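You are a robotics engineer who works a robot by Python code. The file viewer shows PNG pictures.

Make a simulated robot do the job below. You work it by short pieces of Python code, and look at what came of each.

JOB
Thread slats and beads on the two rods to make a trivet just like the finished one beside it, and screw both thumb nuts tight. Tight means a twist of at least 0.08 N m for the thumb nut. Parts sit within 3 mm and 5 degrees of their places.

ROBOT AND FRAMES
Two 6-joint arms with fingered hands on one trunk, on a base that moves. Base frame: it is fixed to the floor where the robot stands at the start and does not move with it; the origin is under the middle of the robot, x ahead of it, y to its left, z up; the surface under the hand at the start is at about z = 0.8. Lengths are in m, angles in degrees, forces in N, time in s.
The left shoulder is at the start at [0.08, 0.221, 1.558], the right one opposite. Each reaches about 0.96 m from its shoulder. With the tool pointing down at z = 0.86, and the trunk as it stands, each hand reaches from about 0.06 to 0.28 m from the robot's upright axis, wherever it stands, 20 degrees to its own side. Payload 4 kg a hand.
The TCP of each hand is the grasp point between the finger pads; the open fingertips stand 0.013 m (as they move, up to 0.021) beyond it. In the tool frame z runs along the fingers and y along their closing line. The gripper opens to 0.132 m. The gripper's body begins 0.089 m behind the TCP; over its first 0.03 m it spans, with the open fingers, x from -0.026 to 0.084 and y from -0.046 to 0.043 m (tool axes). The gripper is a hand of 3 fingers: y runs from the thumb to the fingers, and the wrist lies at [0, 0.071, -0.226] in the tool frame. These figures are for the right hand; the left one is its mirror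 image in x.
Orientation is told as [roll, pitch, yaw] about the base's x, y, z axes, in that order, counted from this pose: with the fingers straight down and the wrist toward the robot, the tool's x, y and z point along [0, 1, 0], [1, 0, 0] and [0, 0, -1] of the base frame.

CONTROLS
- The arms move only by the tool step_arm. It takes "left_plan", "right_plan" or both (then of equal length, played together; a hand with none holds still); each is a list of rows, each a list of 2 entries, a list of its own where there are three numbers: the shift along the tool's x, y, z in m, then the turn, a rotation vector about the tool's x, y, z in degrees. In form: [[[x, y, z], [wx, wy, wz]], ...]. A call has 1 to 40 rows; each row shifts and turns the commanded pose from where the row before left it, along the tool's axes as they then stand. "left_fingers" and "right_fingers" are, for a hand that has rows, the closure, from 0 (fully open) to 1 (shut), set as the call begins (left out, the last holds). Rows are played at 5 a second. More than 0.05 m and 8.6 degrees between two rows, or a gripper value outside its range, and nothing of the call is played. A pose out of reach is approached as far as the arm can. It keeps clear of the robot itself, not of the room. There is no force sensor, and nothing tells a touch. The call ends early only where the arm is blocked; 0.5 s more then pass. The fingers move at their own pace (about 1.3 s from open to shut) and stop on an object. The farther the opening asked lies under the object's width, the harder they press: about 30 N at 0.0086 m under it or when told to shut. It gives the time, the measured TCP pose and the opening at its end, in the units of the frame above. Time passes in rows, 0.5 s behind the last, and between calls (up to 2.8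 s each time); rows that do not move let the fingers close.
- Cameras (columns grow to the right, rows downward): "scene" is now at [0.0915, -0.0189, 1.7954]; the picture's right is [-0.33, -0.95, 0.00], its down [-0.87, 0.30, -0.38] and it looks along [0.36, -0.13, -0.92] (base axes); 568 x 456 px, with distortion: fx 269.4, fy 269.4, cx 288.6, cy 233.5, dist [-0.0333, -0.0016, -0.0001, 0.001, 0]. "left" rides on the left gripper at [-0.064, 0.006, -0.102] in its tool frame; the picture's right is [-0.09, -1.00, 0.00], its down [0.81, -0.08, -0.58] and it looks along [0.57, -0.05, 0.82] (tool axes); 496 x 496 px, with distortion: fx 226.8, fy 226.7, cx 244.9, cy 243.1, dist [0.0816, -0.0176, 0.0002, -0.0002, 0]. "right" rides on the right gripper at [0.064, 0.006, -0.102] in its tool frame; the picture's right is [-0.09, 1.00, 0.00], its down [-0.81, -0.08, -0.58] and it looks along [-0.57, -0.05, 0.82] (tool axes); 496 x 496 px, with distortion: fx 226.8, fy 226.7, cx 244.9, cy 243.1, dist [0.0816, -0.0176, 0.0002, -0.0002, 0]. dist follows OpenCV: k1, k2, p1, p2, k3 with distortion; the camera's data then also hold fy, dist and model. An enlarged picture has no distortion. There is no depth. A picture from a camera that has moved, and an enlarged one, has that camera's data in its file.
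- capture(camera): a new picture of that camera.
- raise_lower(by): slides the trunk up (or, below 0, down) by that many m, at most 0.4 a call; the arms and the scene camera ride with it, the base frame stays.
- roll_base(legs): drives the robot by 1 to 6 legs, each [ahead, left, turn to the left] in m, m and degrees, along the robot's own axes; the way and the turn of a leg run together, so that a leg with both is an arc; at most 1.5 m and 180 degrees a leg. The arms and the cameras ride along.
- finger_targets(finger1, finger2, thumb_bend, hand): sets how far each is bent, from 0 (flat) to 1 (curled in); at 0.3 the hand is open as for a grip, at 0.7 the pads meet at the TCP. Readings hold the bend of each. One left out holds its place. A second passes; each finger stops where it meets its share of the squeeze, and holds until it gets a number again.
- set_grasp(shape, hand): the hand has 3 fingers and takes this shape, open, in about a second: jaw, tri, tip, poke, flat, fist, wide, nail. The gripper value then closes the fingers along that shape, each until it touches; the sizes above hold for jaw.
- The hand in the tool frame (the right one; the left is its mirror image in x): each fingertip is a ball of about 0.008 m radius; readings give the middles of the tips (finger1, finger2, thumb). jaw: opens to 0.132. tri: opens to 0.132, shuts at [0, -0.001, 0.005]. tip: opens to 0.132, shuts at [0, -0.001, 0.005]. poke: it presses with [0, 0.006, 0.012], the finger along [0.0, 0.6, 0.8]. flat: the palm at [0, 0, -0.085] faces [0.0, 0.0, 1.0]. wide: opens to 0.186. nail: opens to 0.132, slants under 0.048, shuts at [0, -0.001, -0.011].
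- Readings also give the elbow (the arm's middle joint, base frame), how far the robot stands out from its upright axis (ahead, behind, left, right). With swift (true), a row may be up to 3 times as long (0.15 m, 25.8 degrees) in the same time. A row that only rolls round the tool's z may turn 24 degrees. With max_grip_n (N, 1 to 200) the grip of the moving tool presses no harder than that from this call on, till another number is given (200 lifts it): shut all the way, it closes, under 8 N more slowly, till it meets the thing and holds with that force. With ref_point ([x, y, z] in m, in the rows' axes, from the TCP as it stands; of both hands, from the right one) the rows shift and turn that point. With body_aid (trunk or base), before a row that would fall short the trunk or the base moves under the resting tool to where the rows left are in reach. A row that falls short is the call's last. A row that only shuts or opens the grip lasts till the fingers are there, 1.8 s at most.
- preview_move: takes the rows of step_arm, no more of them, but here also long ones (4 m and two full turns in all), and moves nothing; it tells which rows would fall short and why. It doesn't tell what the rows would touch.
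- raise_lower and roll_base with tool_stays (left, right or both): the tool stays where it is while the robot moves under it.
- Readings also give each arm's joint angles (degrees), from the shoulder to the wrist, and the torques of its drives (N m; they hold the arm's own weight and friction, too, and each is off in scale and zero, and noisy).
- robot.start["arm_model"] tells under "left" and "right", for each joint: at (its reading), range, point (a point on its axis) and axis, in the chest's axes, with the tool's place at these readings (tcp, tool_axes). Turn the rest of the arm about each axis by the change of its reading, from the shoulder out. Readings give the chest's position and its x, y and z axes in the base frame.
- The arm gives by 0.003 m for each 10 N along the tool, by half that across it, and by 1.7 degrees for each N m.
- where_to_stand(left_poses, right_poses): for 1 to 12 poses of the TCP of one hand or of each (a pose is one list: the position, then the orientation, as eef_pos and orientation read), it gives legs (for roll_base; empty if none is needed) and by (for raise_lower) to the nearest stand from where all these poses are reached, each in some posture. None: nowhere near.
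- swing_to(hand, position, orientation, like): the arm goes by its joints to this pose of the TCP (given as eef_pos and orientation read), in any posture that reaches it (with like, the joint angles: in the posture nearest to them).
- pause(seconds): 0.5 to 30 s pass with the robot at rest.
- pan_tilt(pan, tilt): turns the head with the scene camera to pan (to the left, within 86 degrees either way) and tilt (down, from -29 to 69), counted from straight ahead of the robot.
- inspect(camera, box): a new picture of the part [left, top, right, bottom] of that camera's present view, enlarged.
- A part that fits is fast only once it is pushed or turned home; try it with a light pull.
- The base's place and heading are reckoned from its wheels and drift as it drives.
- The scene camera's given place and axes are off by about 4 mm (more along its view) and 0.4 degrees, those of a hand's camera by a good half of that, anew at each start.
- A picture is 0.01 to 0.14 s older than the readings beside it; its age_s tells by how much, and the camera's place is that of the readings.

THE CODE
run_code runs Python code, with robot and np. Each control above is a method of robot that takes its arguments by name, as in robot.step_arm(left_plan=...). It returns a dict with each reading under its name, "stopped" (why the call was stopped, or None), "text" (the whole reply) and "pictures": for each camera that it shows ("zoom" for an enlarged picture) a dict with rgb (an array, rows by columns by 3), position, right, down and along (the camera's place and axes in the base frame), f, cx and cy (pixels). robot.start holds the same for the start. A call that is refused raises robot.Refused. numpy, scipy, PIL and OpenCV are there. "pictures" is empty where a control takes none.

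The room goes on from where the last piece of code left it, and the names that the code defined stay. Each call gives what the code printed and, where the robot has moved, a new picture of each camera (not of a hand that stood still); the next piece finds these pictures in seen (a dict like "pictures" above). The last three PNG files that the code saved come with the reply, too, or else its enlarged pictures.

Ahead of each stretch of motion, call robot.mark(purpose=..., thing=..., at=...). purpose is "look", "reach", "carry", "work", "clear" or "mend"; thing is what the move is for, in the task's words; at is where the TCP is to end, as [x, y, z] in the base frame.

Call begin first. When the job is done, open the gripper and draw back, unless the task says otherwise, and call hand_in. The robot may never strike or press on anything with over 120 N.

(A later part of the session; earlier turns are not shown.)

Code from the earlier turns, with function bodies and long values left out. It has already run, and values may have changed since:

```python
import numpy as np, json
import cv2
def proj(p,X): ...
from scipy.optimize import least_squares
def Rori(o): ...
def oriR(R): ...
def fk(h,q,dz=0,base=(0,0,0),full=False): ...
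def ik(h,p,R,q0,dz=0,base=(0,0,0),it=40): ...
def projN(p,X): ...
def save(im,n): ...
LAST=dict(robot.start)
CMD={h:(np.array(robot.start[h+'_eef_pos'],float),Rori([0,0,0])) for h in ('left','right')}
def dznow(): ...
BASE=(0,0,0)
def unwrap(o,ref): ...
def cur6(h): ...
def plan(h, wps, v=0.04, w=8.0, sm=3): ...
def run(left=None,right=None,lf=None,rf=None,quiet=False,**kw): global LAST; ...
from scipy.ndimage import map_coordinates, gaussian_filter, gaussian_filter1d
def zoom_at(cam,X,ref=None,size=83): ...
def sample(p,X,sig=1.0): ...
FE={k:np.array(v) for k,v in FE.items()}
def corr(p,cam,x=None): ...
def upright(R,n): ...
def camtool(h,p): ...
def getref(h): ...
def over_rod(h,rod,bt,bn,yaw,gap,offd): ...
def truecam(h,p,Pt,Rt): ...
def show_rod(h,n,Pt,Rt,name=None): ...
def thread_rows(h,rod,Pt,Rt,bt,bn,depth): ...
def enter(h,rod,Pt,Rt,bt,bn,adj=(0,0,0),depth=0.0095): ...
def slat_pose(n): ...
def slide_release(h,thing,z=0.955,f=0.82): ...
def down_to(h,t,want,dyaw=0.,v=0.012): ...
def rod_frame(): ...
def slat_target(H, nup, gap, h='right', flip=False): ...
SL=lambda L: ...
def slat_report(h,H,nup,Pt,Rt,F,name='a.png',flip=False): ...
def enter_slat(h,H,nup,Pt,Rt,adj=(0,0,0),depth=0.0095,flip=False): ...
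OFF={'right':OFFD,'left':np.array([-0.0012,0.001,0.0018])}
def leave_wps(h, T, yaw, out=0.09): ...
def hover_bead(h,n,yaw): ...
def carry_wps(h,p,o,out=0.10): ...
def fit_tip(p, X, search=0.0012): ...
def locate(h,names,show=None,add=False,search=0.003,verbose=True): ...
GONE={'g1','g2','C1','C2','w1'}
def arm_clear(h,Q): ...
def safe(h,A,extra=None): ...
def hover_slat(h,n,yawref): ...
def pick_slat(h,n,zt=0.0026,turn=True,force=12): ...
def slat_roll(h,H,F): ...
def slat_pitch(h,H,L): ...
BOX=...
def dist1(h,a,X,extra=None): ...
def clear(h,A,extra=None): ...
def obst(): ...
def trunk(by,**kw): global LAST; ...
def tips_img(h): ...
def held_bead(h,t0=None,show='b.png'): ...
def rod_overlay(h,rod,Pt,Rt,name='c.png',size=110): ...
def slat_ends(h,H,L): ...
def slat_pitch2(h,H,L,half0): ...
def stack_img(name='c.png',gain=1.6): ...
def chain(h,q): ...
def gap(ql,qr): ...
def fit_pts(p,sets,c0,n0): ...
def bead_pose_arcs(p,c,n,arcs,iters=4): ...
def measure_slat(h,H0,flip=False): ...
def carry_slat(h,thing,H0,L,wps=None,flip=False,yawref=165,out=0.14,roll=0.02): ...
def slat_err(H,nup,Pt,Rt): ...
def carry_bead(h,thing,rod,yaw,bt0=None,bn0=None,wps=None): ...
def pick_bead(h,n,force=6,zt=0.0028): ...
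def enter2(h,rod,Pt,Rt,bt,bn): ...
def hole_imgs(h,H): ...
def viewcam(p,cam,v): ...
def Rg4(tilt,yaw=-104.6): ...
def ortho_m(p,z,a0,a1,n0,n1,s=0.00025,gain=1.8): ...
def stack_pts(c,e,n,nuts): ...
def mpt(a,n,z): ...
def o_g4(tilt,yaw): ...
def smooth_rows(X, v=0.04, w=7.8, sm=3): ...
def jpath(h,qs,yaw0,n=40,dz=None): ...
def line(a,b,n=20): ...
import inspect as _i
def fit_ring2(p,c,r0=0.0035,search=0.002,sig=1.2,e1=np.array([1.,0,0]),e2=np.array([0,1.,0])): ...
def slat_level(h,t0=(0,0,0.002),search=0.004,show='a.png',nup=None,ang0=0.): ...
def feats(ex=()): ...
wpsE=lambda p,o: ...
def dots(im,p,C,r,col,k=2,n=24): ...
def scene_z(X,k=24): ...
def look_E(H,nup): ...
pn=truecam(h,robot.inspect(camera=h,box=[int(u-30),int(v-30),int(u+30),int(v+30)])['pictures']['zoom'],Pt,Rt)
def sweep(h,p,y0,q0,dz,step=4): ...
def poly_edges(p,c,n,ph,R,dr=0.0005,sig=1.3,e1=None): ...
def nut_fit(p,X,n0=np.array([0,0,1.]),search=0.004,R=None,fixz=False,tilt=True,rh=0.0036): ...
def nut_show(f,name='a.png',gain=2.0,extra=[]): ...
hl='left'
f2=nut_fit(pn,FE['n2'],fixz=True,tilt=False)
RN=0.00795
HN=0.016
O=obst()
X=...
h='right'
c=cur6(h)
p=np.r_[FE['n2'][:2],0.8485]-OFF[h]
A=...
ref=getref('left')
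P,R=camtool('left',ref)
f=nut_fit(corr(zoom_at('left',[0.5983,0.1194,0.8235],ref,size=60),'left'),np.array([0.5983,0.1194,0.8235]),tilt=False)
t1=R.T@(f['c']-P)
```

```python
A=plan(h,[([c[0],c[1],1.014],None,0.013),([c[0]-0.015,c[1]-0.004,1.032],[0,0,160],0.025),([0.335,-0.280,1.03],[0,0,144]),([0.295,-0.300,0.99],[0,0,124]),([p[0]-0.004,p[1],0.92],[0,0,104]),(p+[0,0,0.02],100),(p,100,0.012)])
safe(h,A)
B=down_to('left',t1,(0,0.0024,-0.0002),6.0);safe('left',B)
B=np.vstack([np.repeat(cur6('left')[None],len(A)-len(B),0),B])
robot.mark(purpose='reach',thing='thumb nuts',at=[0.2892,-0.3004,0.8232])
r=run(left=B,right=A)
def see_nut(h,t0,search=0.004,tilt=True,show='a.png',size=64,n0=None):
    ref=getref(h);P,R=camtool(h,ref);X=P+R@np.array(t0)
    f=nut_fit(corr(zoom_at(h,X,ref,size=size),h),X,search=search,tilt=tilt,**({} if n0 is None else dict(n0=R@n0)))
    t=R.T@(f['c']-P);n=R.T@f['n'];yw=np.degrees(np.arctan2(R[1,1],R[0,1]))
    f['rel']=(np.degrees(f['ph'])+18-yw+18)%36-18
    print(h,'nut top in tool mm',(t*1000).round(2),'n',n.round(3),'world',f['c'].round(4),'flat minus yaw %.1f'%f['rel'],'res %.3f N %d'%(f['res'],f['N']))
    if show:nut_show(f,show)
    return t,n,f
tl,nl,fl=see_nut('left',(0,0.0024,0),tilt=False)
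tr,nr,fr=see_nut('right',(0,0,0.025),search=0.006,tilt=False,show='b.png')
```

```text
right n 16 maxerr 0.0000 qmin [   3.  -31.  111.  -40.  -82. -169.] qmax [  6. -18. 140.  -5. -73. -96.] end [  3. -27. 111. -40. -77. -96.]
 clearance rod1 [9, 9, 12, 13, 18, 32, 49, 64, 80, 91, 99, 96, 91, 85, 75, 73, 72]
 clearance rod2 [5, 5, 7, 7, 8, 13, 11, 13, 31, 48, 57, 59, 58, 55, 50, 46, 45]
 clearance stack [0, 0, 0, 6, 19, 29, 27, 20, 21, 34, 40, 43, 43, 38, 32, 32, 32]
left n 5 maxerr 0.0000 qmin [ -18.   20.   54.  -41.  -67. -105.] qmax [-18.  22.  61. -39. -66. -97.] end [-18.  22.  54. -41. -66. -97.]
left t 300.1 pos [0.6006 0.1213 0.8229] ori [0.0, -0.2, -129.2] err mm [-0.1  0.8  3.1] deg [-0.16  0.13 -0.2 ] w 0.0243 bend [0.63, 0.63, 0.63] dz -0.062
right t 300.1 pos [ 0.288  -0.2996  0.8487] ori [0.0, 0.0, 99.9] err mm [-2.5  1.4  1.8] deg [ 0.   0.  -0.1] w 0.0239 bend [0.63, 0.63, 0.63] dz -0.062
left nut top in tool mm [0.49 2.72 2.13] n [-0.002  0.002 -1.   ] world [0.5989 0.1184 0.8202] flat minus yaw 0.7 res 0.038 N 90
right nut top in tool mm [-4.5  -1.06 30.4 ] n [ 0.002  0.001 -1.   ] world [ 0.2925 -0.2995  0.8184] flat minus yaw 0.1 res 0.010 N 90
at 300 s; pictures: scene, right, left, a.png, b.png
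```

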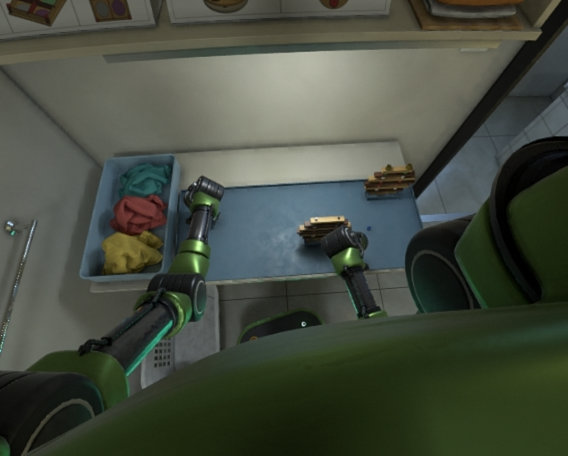

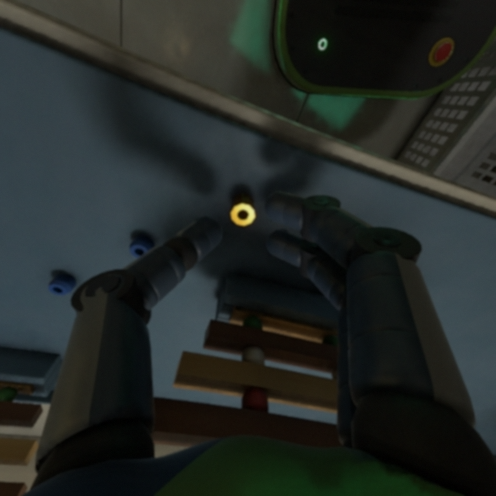

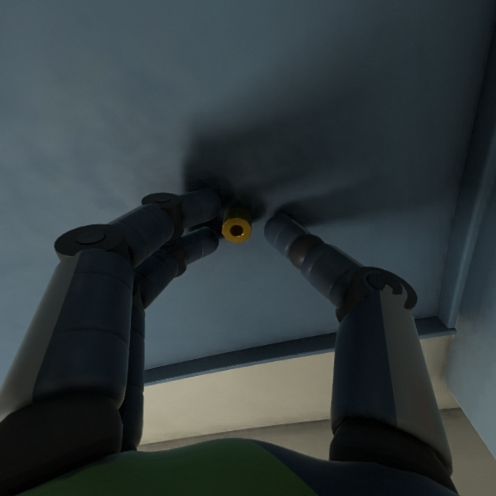

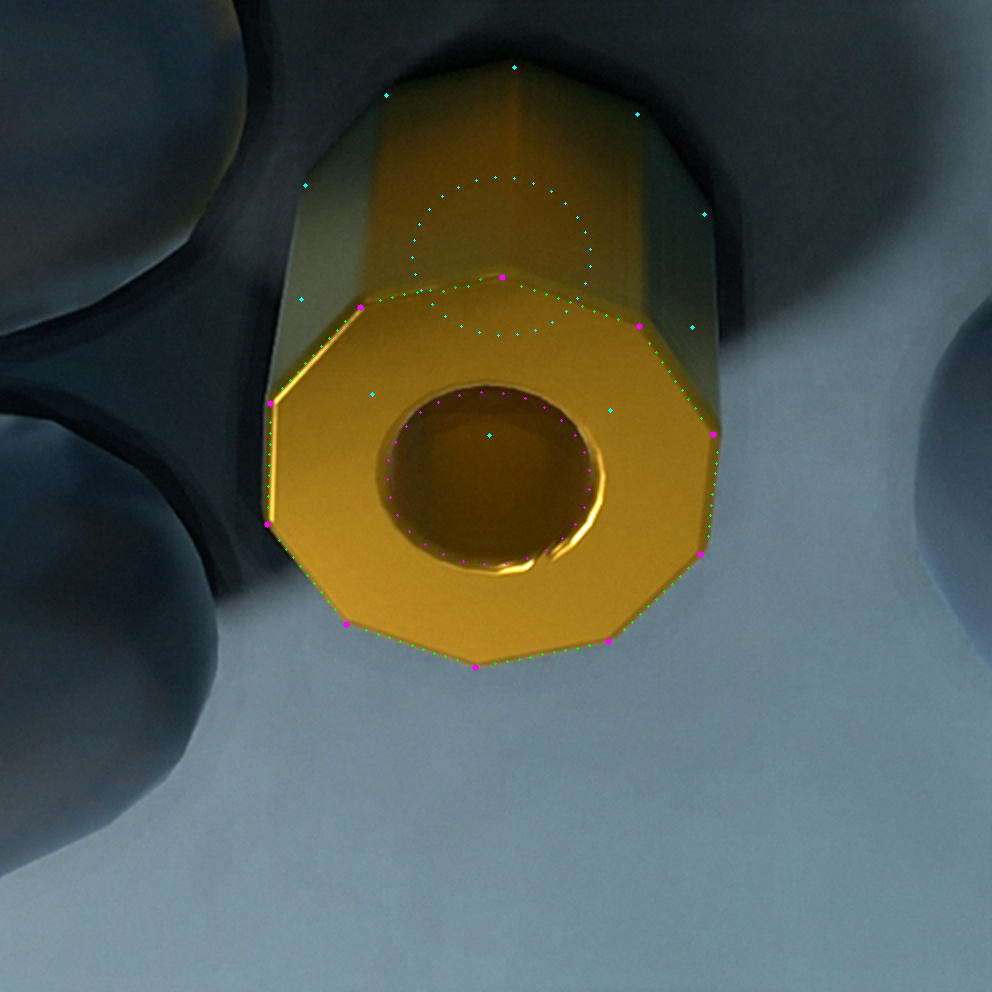

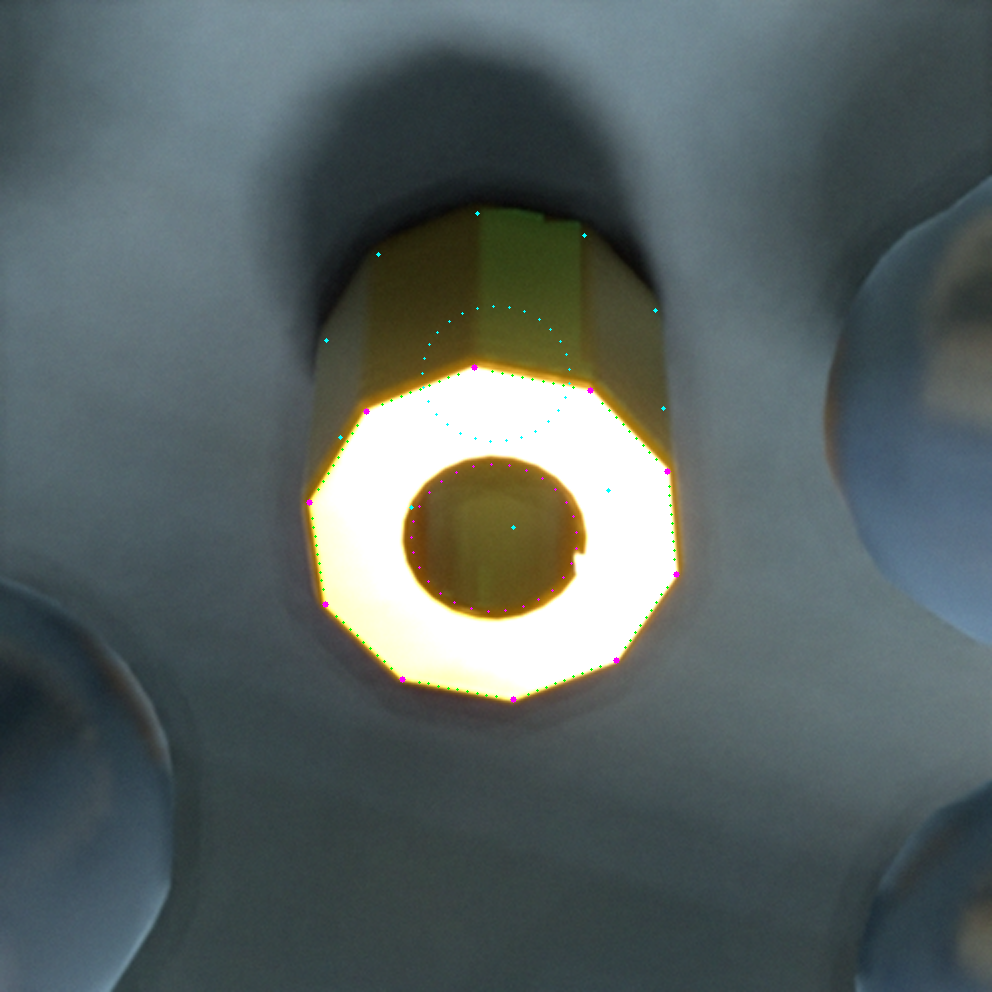

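```python
from scipy.optimize import minimize
from scipy.ndimage import map_coordinates,gaussian_filter
NP=dict(Ro=0.008,b=0.00033,H=0.016,rh=0.0034)
def nut_model(c,n,ph,o,NP=NP,foot=True):
    # edge points and tangents that the camera at o can see
    e1=np.cross([0,1.,0],n);e1/=np.linalg.norm(e1);e2=np.cross(n,e1);Ro,b,H,rh=NP['Ro'],NP['b'],NP['H'],NP['rh']
    t=ph+np.arange(11)*np.pi/5;U=np.cos(t)[:,None]*e1+np.sin(t)[:,None]*e2;Nn=(U[:-1]+U[1:]);Nn/=np.linalg.norm(Nn,axis=1)[:,None]
    fac=((o-c)@Nn.T)>Ro*0.951;X=[];T=[];K=[];s=np.linspace(0.12,0.88,8)[:,None]
    def seg(a,bb,k,s=s):X.append(a+s*(bb-a));T.append(np.repeat(((bb-a)/np.linalg.norm(bb-a))[None],len(s),0));K.extend([k]*len(s))
    Ri=Ro-b/0.951
    for j in range(10):
        seg(c+Ri*U[j],c+Ri*U[j+1],0)
        if ((o-c)/np.linalg.norm(o-c))@(Nn[j]+n)>0.15:seg(c+Ro*U[j]-b*n,c+Ro*U[j+1]-b*n,1)
        if foot and fac[j]:seg(c+Ro*U[j]-(H-b)*n,c+Ro*U[j+1]-(H-b)*n,3)
        if fac[j] or fac[j-1]:seg(c+Ro*U[j]-b*n,c+Ro*U[j]-(H-b)*n,2,np.linspace(0.05,0.95,12)[:,None])
    t=np.linspace(0,2*np.pi,40,endpoint=False);U=np.cos(t)[:,None]*e1+np.sin(t)[:,None]*e2
    X.append(c+(rh+b)*U);T.append(np.cross(n,U));K.extend([4]*40)
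    return np.vstack(X),np.vstack(T),np.array(K)
def grad_img(p,sig):
    I=np.sqrt(p['rgb'].astype('f4'))*16
    return [np.stack([gaussian_filter(I[...,k],sig,order=od) for k in range(3)],-1) for od in((0,1),(1,0))]
def edge_score(p,G,X,T):
    u,v=projN(p,X);u2,v2=projN(p,X+1e-4*T);d=np.c_[v2-v,u-u2];d/=np.linalg.norm(d,axis=1)[:,None]
    gx=cv2.remap(G[0],u[None].astype('f4'),v[None].astype('f4'),cv2.INTER_CUBIC)[0];gy=cv2.remap(G[1],u[None].astype('f4'),v[None].astype('f4'),cv2.INTER_CUBIC)[0]
    return np.log(1+np.linalg.norm(gx*d[:,:1]+gy*d[:,1:],axis=1)/1.5)
def nut_refine(f,tilt=True,NP=NP,foot=True,ks=(0.955,0.97,0.985,1.0,1.015,1.03),fixz=None):
    p=f['p'];o=p['position'];Gs=[grad_img(p,s) for s in(1.8,1.0)];out=[]
    r=(f['c']-o);r/=np.linalg.norm(r)
    for k in ks:
        c0=o+(f['c']-o)*k if fixz is None else o+(f['c']-o)*(fixz-o[2])/(f['c'][2]-o[2])
        def pose(x):
            n=f['n']+np.r_[x[4:6],0]*0.015*tilt;c=c0+np.r_[x[:2],0]*1e-4+r*x[2]*0.001*(fixz is None)
            return c,n/np.linalg.norm(n),f['ph']+x[3]*0.015
        x=np.zeros(6)
        for G in Gs:
            def cost(x):
                c,n,ph=pose(x);X,T,K=nut_model(c,n,ph,o,NP,foot);return -edge_score(p,G,X,T).mean()+1e-5*(x@x)
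            s=minimize(cost,x,method='Nelder-Mead',options=dict(initial_simplex=np.vstack([x,x+0.6*np.eye(6)]),xatol=0.03,fatol=1e-4,maxfev=500));x=s.x
        out.append((s.fun,)+pose(x))
    out.sort(key=lambda a:a[0]);g=dict(f);g.update(c=out[0][1],n=out[0][2],ph=out[0][3],score=-out[0][0],alts=[(round(-a[0],3),round(a[1][2],4)) for a in out]);return g
def nut_show2(f,name='a.png',gain=1.8,extra=[],NP=NP):
    p=f['p'];k=2;im=cv2.resize(np.clip(p['rgb']*gain,0,255).astype('u1'),None,fx=k,fy=k,interpolation=cv2.INTER_CUBIC)
    X,T,K=nut_model(f['c'],f['n'],f['ph'],p['position'],NP)
    for x,col in [(x,[(255,0,255),(0,255,0),(0,255,255),(0,255,255),(255,0,255)][kk]) for x,kk in zip(X,K)]+extra:
        u=(proj(p,x)+.5)*k;cv2.circle(im,(int(u[0]),int(u[1])),1,col,-1)
    if name:save(im,name)
    return im
import time;t0=time.time()
gl=nut_refine(fl);gr=nut_refine(fr)
for hh,g in(('left',gl),('right',gr)):
    P,R=camtool(hh,g['p']);print(hh,g['c'],g['n'],g['alts'],(R.T@(g['c']-P)*1000).round(2))
nut_show2(gl);nut_show2(gr,'b.png',1.2);print(time.time()-t0)
```

```text
left [0.5973 0.1195 0.8232] [-0.0053 -0.0027  1.    ] [(np.float64(2.15), np.float64(0.8232)), (np.float64(2.148), np.float64(0.8232)), (np.float64(2.123), np.float64(0.8231)), (np.float64(2.08), np.float64(0.823)), (np.float64(2.08), np.float64(0.823)), (np.float64(2.073), np.float64(0.8231))] [-1.46  2.78 -0.83]
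right [ 0.29   -0.2996  0.8231] [ 0.0022 -0.0001  1.    ] [(np.float64(2.699), np.float64(0.8231)), (np.float64(2.699), np.float64(0.823)), (np.float64(2.698), np.float64(0.823)), (np.float64(2.698), np.float64(0.8231)), (np.float64(2.698), np.float64(0.823)), (np.float64(2.696), np.float64(0.8231))] [-1.97 -0.79 25.72]
12.894692182540894
at 300 s; pictures: a.png, b.png
```

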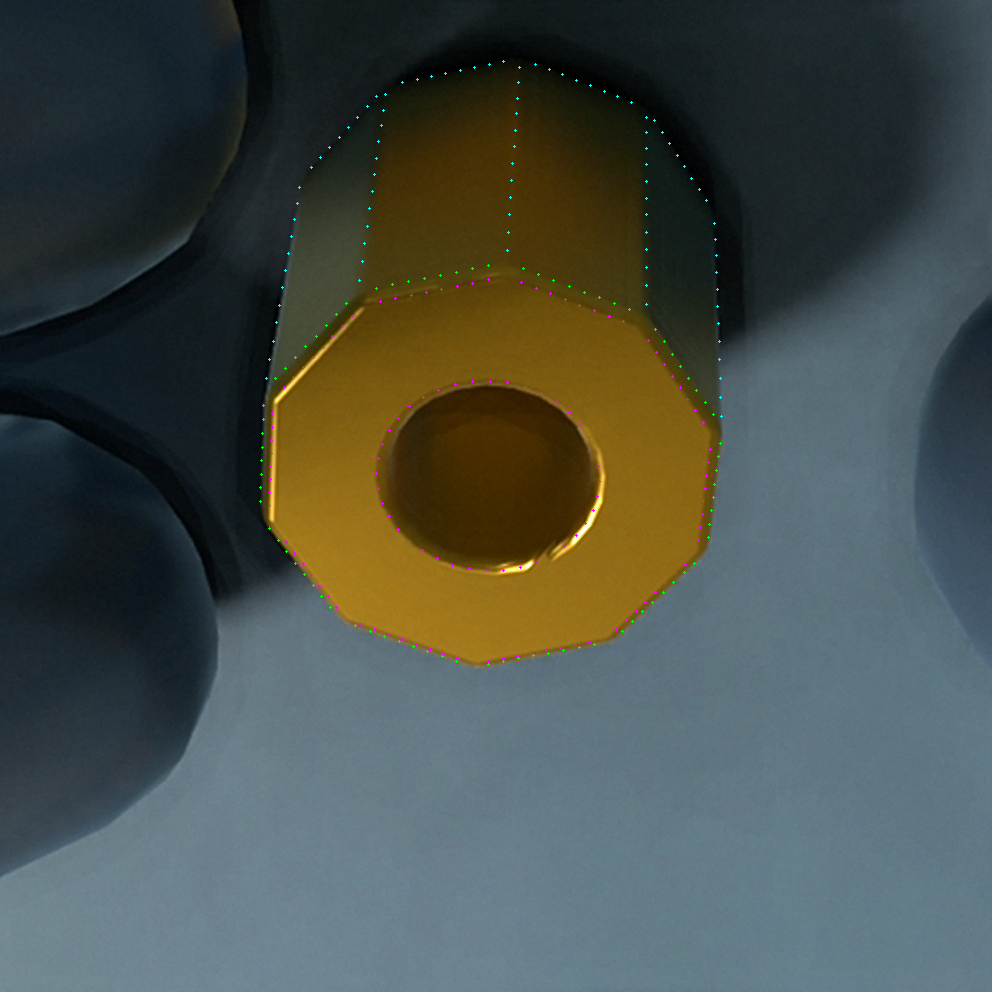

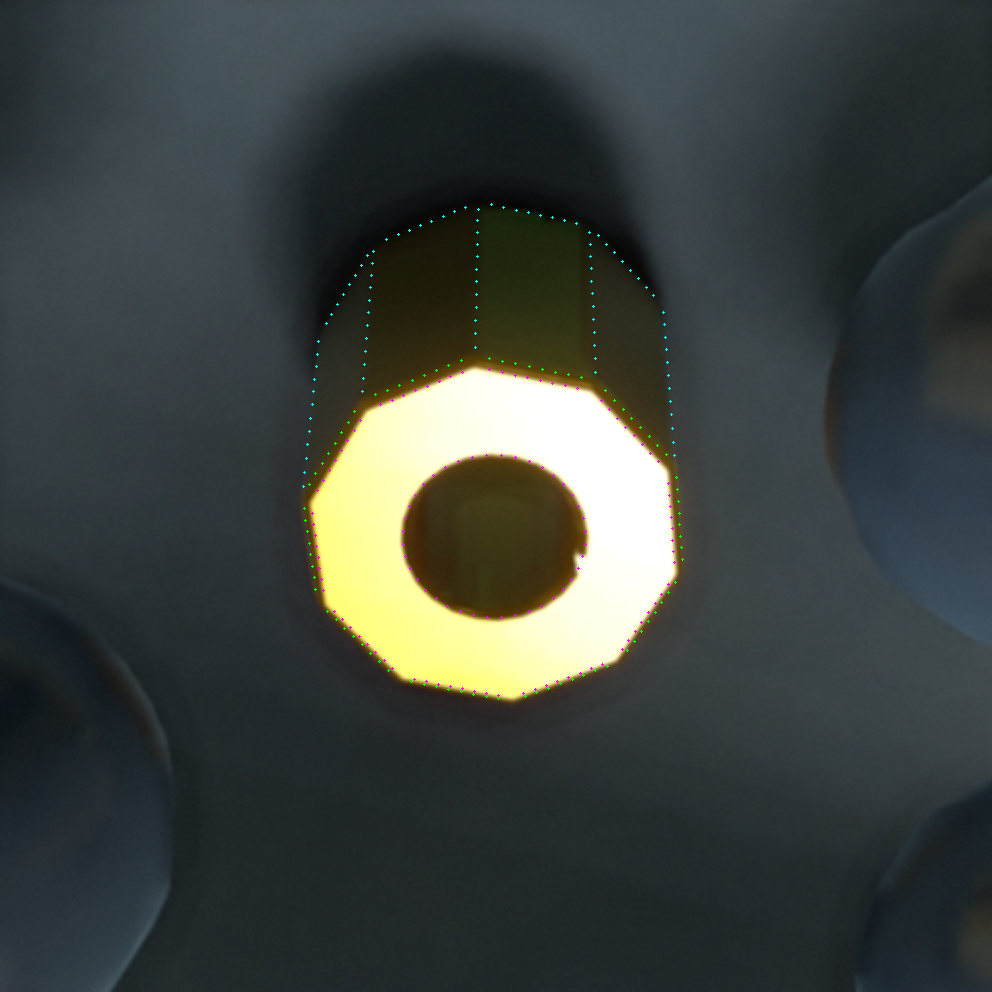

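```python
def see_nut(h,t0,search=0.004,tilt=True,show='a.png',size=64,n0=None,foot=True,ks=(0.96,0.98,1.0,1.02),gain=1.8):
    ref=getref(h);P,R=camtool(h,ref);X=P+R@np.array(t0)
    f=nut_fit(corr(zoom_at(h,X,ref,size=size),h),X,search=search,tilt=False,**({} if n0 is None else dict(n0=R@n0)))
    f=nut_refine(f,tilt=tilt,foot=foot,ks=ks)
    t=R.T@(f['c']-P);n=R.T@f['n'];yw=np.degrees(np.arctan2(R[1,1],R[0,1]))
    f['rel']=(np.degrees(f['ph'])+18-yw+18)%36-18;f['P']=P;f['Rt']=R
    print(h,'nut top in tool mm',(t*1000).round(2),'n',n.round(3),'world',f['c'].round(4),f['n'].round(3),'phase %.1f flat minus yaw %.1f'%(np.degrees(f['ph'])%36,f['rel']),'alts',[(float(a),float(b)) for a,b in f['alts']])
    if show:nut_show2(f,show,gain)
    return t,n,f
A=down_to('right',np.array([-1.97,-0.79,25.72])/1000,(0,0.0024,-0.0001));safe('right',A)
c=cur6('left');B=plan('left',[(c[:3]+CMD['left'][1]@np.array([-0.0014,0.0003,-0.0008]),None,0.002)],sm=2)
r=run(left=B,right=A)
tl,nl,fl=see_nut('left',(0,0.0024,0))
tr,nr,fr=see_nut('right',(0,0.0024,0),show='b.png')
```

```text
right n 5 maxerr 0.0000 qmin [  3. -27. 106. -41. -76. -96.] qmax [  4. -26. 110. -40. -74. -94.] end [  4. -26. 106. -41. -74. -94.]
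 clearance rod2 [44, 41, 38, 38, 37, 37]
 clearance stack [32, 30, 27, 26, 26, 26]
 forearm clearance {'rod1': 59, 'rod2': 54, 'model': 271, 'stack': 51, 'basket': 501}
left t 301.4 pos [0.5989 0.1221 0.8235] ori [0.0, -0.2, -129.2] err mm [-0.5  1.   2.9] deg [-0.16  0.13 -0.2 ] w 0.0246 bend [0.63, 0.63, 0.63] dz -0.062
right t 301.4 pos [ 0.2897 -0.3018  0.8235] ori [0.0, 0.0, 99.9] err mm [-3.3  2.   2.4] deg [ 0.   0.  -0.1] w 0.0239 bend [0.63, 0.63, 0.63] dz -0.062
left nut top in tool mm [-0.29  2.34 -0.58] n [-0.001  0.007 -1.   ] world [0.5978 0.1192 0.8236] [-0.003 -0.004  1.   ] phase 33.0 flat minus yaw 0.1 alts [(2.164, 0.8236), (2.131, 0.8235), (2.115, 0.8234), (2.115, 0.8234)]
right nut top in tool mm [0.31 2.43 0.39] n [-0.     0.001 -1.   ] world [ 0.2904 -0.299   0.8231] [0.001 0.001 1.   ] phase 10.6 flat minus yaw 0.7 alts [(2.641, 0.8231), (2.641, 0.8231), (2.641, 0.8231), (2.641, 0.8231)]
at 301 s; pictures: scene, right, a.png, b.png
```

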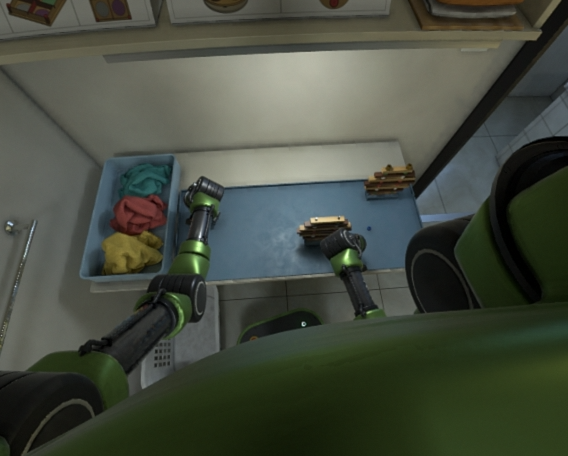

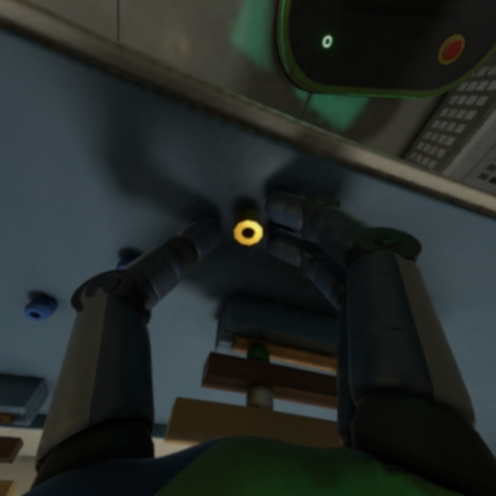

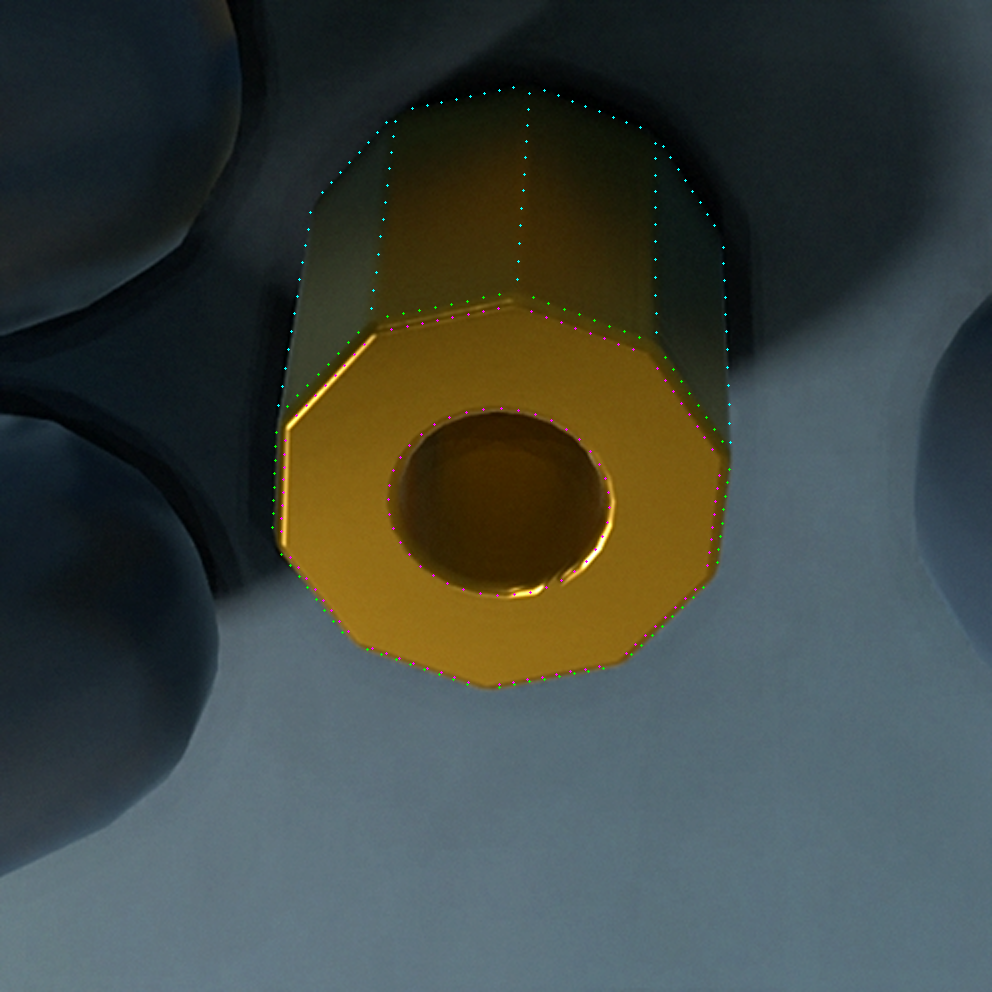

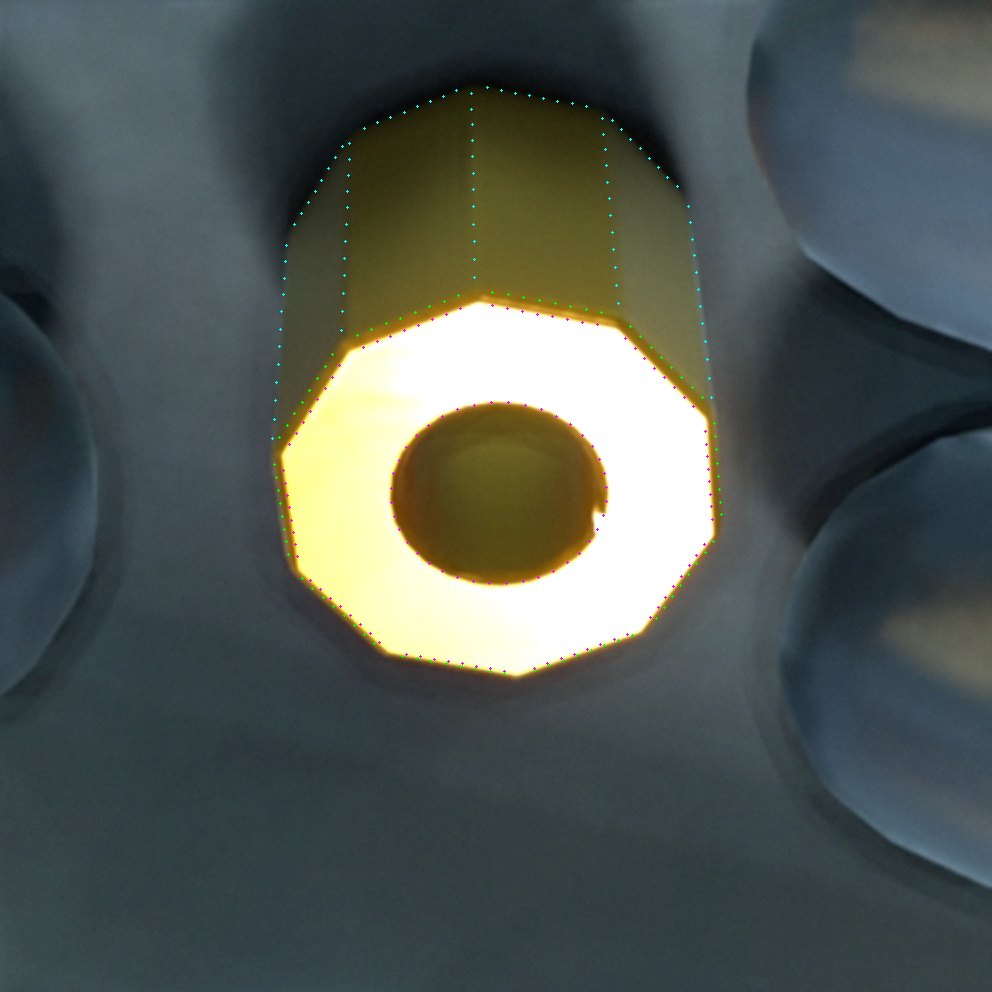

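```python
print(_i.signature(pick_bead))
r=run(left=np.array([cur6('left')]),right=np.array([cur6('right')]),lf=1.0,rf=1.0,max_grip_n=8)
print(LAST['left_fingertips'],LAST['right_fingertips'])
tl,nl,fl=see_nut('left',(0,0.0024,0))
tr,nr,fr=see_nut('right',(0,0.0024,0),show='b.png')
```

```text
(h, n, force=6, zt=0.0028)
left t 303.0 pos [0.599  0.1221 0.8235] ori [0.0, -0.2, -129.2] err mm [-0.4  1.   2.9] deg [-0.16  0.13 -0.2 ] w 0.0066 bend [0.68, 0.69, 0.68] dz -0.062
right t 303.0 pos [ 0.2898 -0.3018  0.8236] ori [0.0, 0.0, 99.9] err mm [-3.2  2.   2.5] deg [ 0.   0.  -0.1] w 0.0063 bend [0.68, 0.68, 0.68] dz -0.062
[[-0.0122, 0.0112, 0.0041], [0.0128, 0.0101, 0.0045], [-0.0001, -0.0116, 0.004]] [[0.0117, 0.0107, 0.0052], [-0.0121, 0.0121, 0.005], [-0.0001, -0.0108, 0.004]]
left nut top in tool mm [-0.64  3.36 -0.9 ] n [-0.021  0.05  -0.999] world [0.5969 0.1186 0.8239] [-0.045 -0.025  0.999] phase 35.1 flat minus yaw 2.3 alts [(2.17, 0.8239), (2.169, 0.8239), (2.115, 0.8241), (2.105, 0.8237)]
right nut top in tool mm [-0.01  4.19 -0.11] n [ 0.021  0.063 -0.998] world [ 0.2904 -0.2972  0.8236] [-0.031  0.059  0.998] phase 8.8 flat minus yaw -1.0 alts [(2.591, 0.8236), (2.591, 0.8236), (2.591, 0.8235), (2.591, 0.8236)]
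at 303 s; pictures: scene, right, left, a.png, b.png
```

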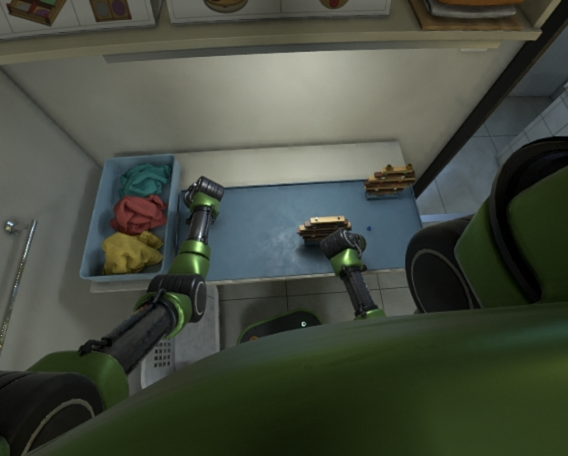

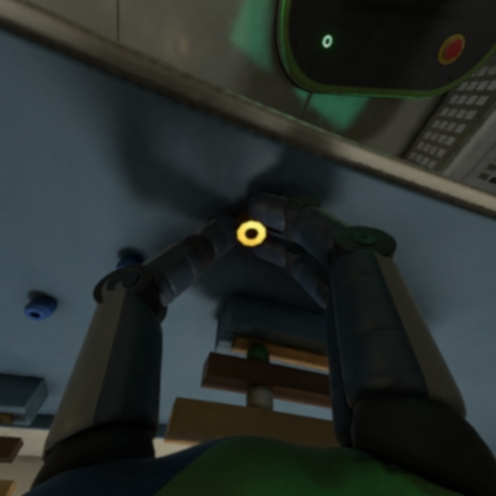

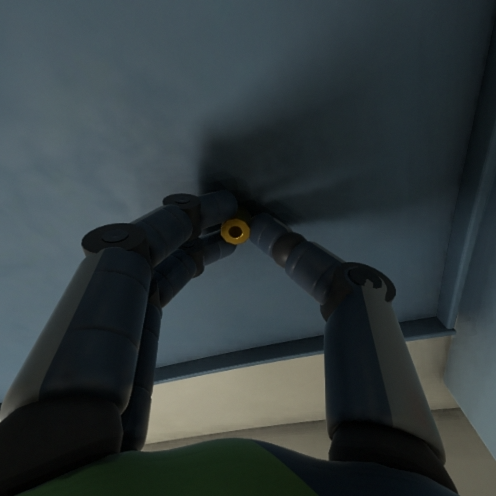

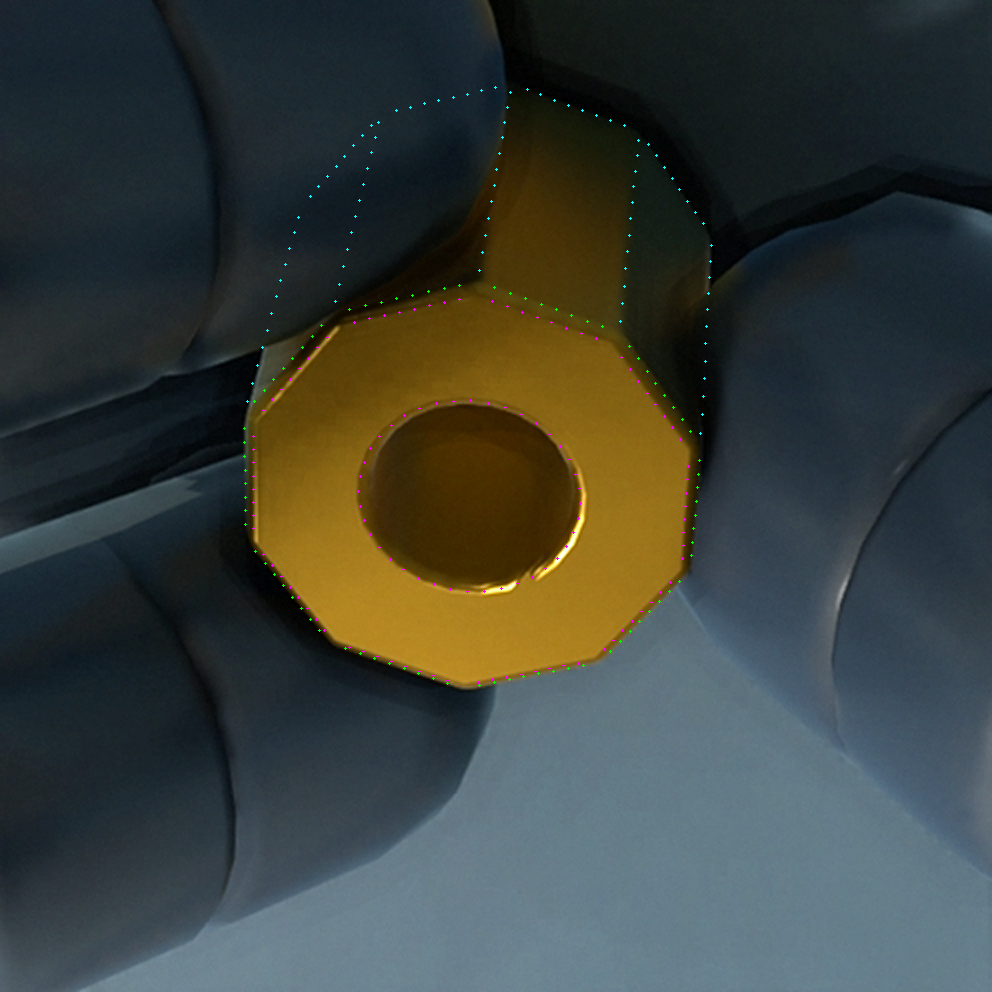

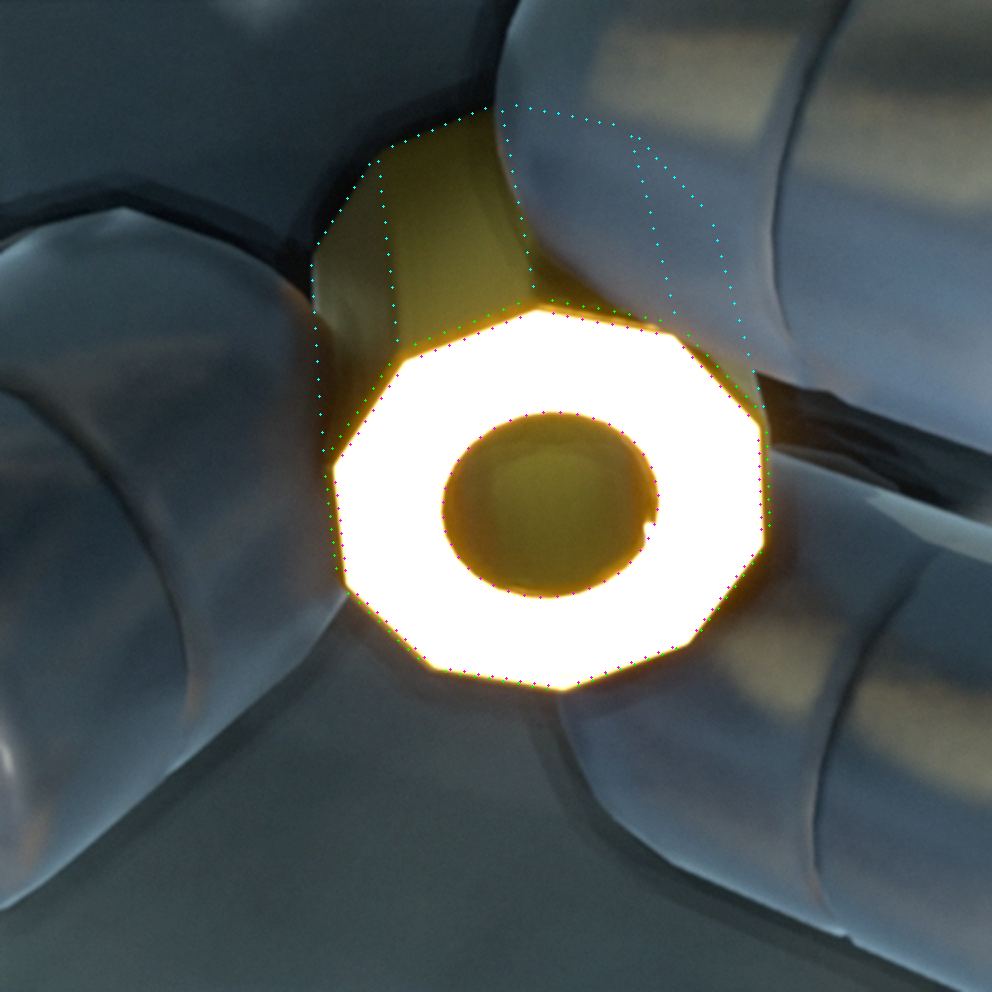

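```python
robot.mark(purpose='carry',thing='thumb nut for the right rod',at=[0.3767,-0.2862,1.012])
trunk(0.09)
print(dznow(),LAST['left_fingertips'],LAST['right_fingertips'])
tr,nr,fr=see_nut('right',tr,search=0.002,n0=nr,show='b.png')
def nut_over(h,rod,t,n,yaw,gap):
    Rd=upright(Rori([0,0,yaw]),n);return FE[rod]+[0,0,gap]-Rd@(t-HN*n),Rd
h='right';Pd,Rd=nut_over(h,'rod2',tr,nr,160,0.026);o=unwrap(oriR(Rd),160);p=Pd-OFF[h];c=cur6(h);print(p,o)
A=plan(h,[([c[0],c[1],0.98],[0,0,108]),([0.31,-0.298,1.035],[0,0,128]),(p+[-0.015,0,0.006],o-[0,0,5],0.03),(p,o,0.012)])
safe(h,A,[((-0.008,0.008),(-0.006,0.012),(0,0.017))])
```

```text
left t 304.9 pos [0.6011 0.1216 0.9124] ori [0.0, -0.2, -129.2] err mm [1.7 0.5 1.8] deg [-0.16  0.13 -0.2 ] w 0.0059 bend [0.68, 0.69, 0.68] dz 0.029
right t 304.9 pos [ 0.2896 -0.3036  0.9121] ori [0.0, 0.0, 99.9] err mm [-3.4  0.2  1. ] deg [ 0.   0.  -0.1] w 0.0061 bend [0.68, 0.68, 0.68] dz 0.029
None
0.028699999999999948 [[-0.012, 0.0115, 0.007], [0.0128, 0.0101, 0.0045], [-0.0001, -0.0116, 0.004]] [[0.0117, 0.0107, 0.0052], [-0.0116, 0.0119, 0.0052], [-0.0001, -0.0108, 0.004]]
right nut top in tool mm [ 0.12  4.14 -0.3 ] n [ 0.025  0.054 -0.998] world [ 0.2909 -0.2973  0.9117] [-0.03   0.049  0.998] phase 9.3 flat minus yaw -0.7 alts [(2.586, 0.9117), (2.586, 0.9118), (2.586, 0.9118), (2.585, 0.9118)]
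[ 0.3819 -0.2881  1.039 ] [  1.457   -3.0954 159.9606]
right n 11 maxerr 0.0000 qmin [   4.  -30.  108.  -40.  -75. -169.] qmax [  9. -19. 129.  -8. -68. -96.] end [   9.  -19.  124.   -8.  -68. -169.]
 clearance rod2 [54, 55, 57, 53, 51, 46, 35, 27, 24, 22, 21, 20]
 clearance stack [43, 44, 45, 45, 44, 41, 39, 39, 40, 40, 37, 37]
at 305 s; pictures: scene, right, left, b.png
```

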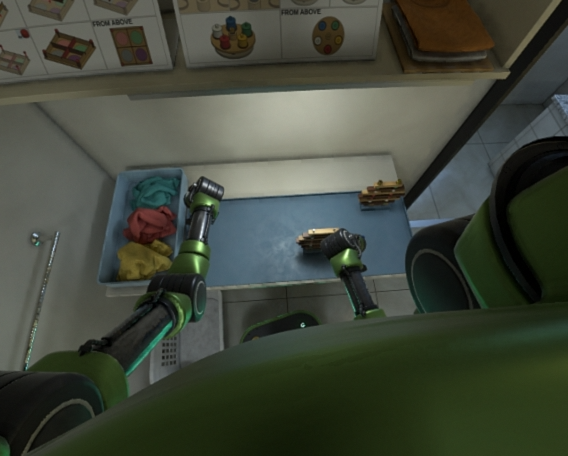

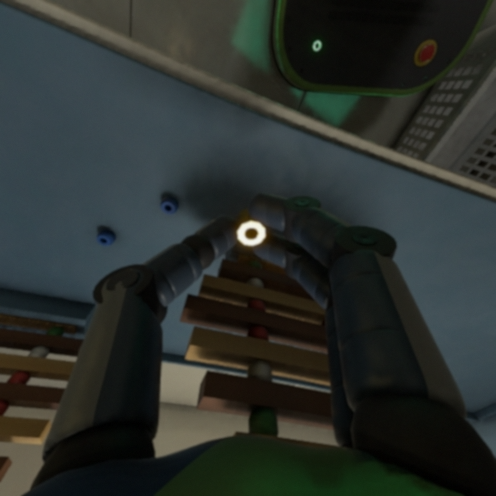

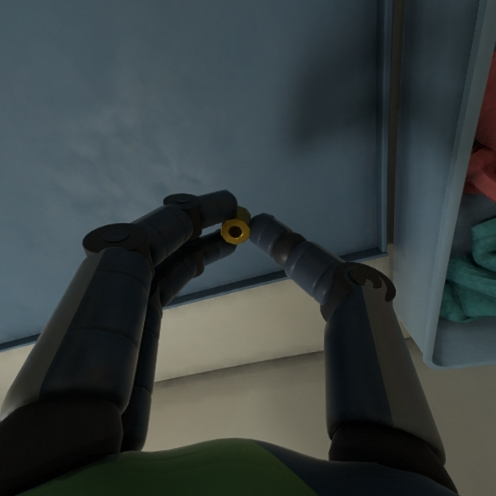

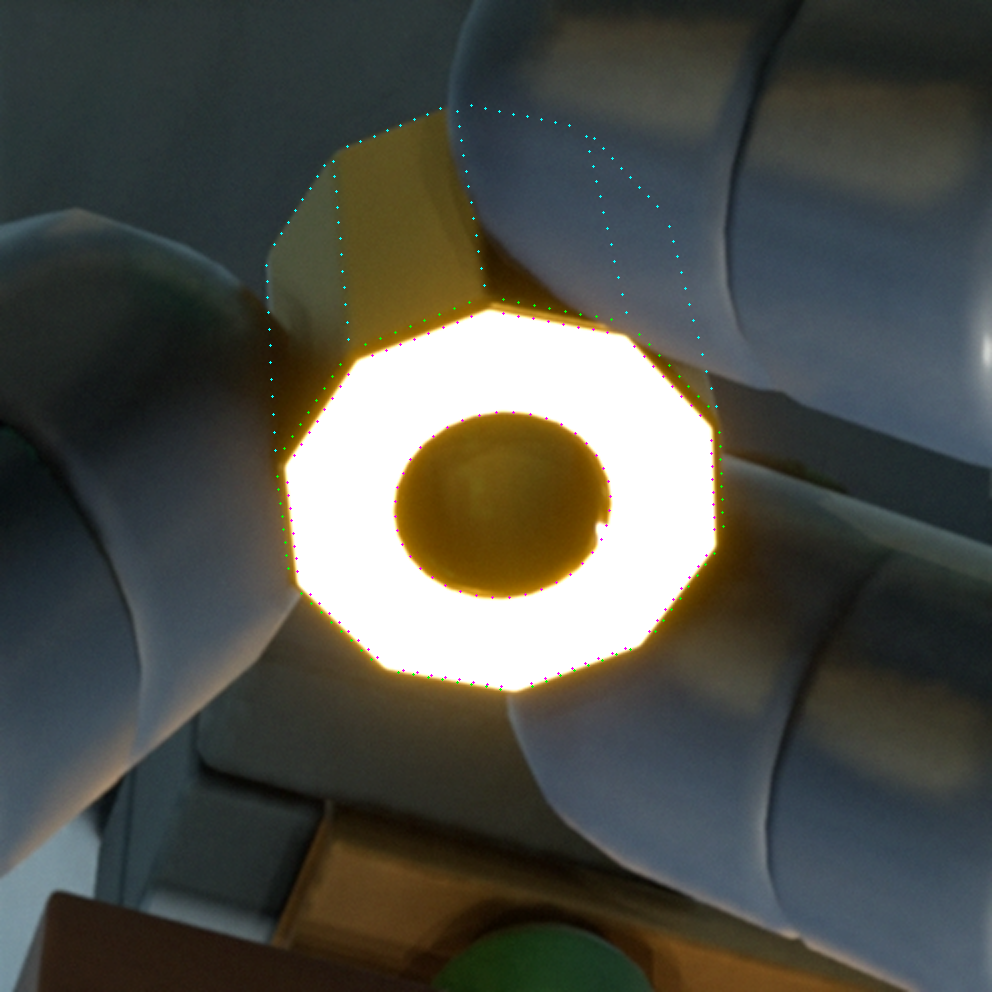

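```python
Pd,Rd=nut_over(h,'rod2',tr,nr,158,0.024);o=unwrap(oriR(Rd),160);p=Pd-OFF[h]+0.007*Rd[:,1]
A=plan(h,[([c[0],c[1],0.98],[0,0,108]),([0.31,-0.298,1.035],[0,0,128]),(p+[-0.015,0,0.005],o-[0,0,5],0.03),(p,o,0.012)])
safe(h,A,[((-0.008,0.008),(-0.006,0.012),(0,0.017))]);run(right=A)
Pt,Rt=locate(h,feats(),show='a.png',add=True)
tr,nr,fr=see_nut('right',tr,search=0.002,n0=nr,show='b.png')
print('bottom minus tip',(Pt+Rt@(tr-HN*nr)-FE['rod2'])*1000,'lean',np.degrees((Rt@nr)[:2]))
```

```text
right n 11 maxerr 0.0000 qmin [   4.  -30.  108.  -40.  -75. -166.] qmax [  9. -20. 129. -10. -68. -96.] end [   9.  -20.  124.  -10.  -68. -166.]
 clearance rod2 [54, 55, 57, 54, 52, 47, 36, 26, 23, 21, 19, 18]
 clearance stack [43, 44, 45, 45, 45, 41, 39, 38, 39, 37, 36, 35]
right t 307.6 pos [ 0.3725 -0.2858  1.0388] ori [1.4, -3.3, 157.8] err mm [-2.9 -0.2  1.4] deg [ 0.13  0.17 -0.16] w 0.0069 bend [0.69, 0.68, 0.68] dz 0.029
  rod1 seen minus map mm [-0.02  0.26] r 1.967 res 0.02 n 71
  rod2 seen minus map mm [-0.14  0.3 ] r 2.017 res 0.01 n 72
true-cmd mm [-2.63  1.37  1.46] deg [ 0.1   0.16 -0.09] W [-0.3 -0.  -0.1] cost 1.0 used ['b1', 'rod1', 'rod2'] bad []
right nut top in tool mm [-0.02  3.82 -0.69] n [ 0.007  0.024 -1.   ] world [ 0.3695 -0.2828  1.0398] [0.036 0.006 0.999] phase 32.6 flat minus yaw 0.7 alts [(2.264, 1.0398), (2.263, 1.0398), (2.197, 1.0386), (2.196, 1.0387)]
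bottom minus tip [-8.0398  3.3479 24.623 ] lean [2.1534 0.2528]
at 308 s; pictures: scene, right, a.png, b.png
```

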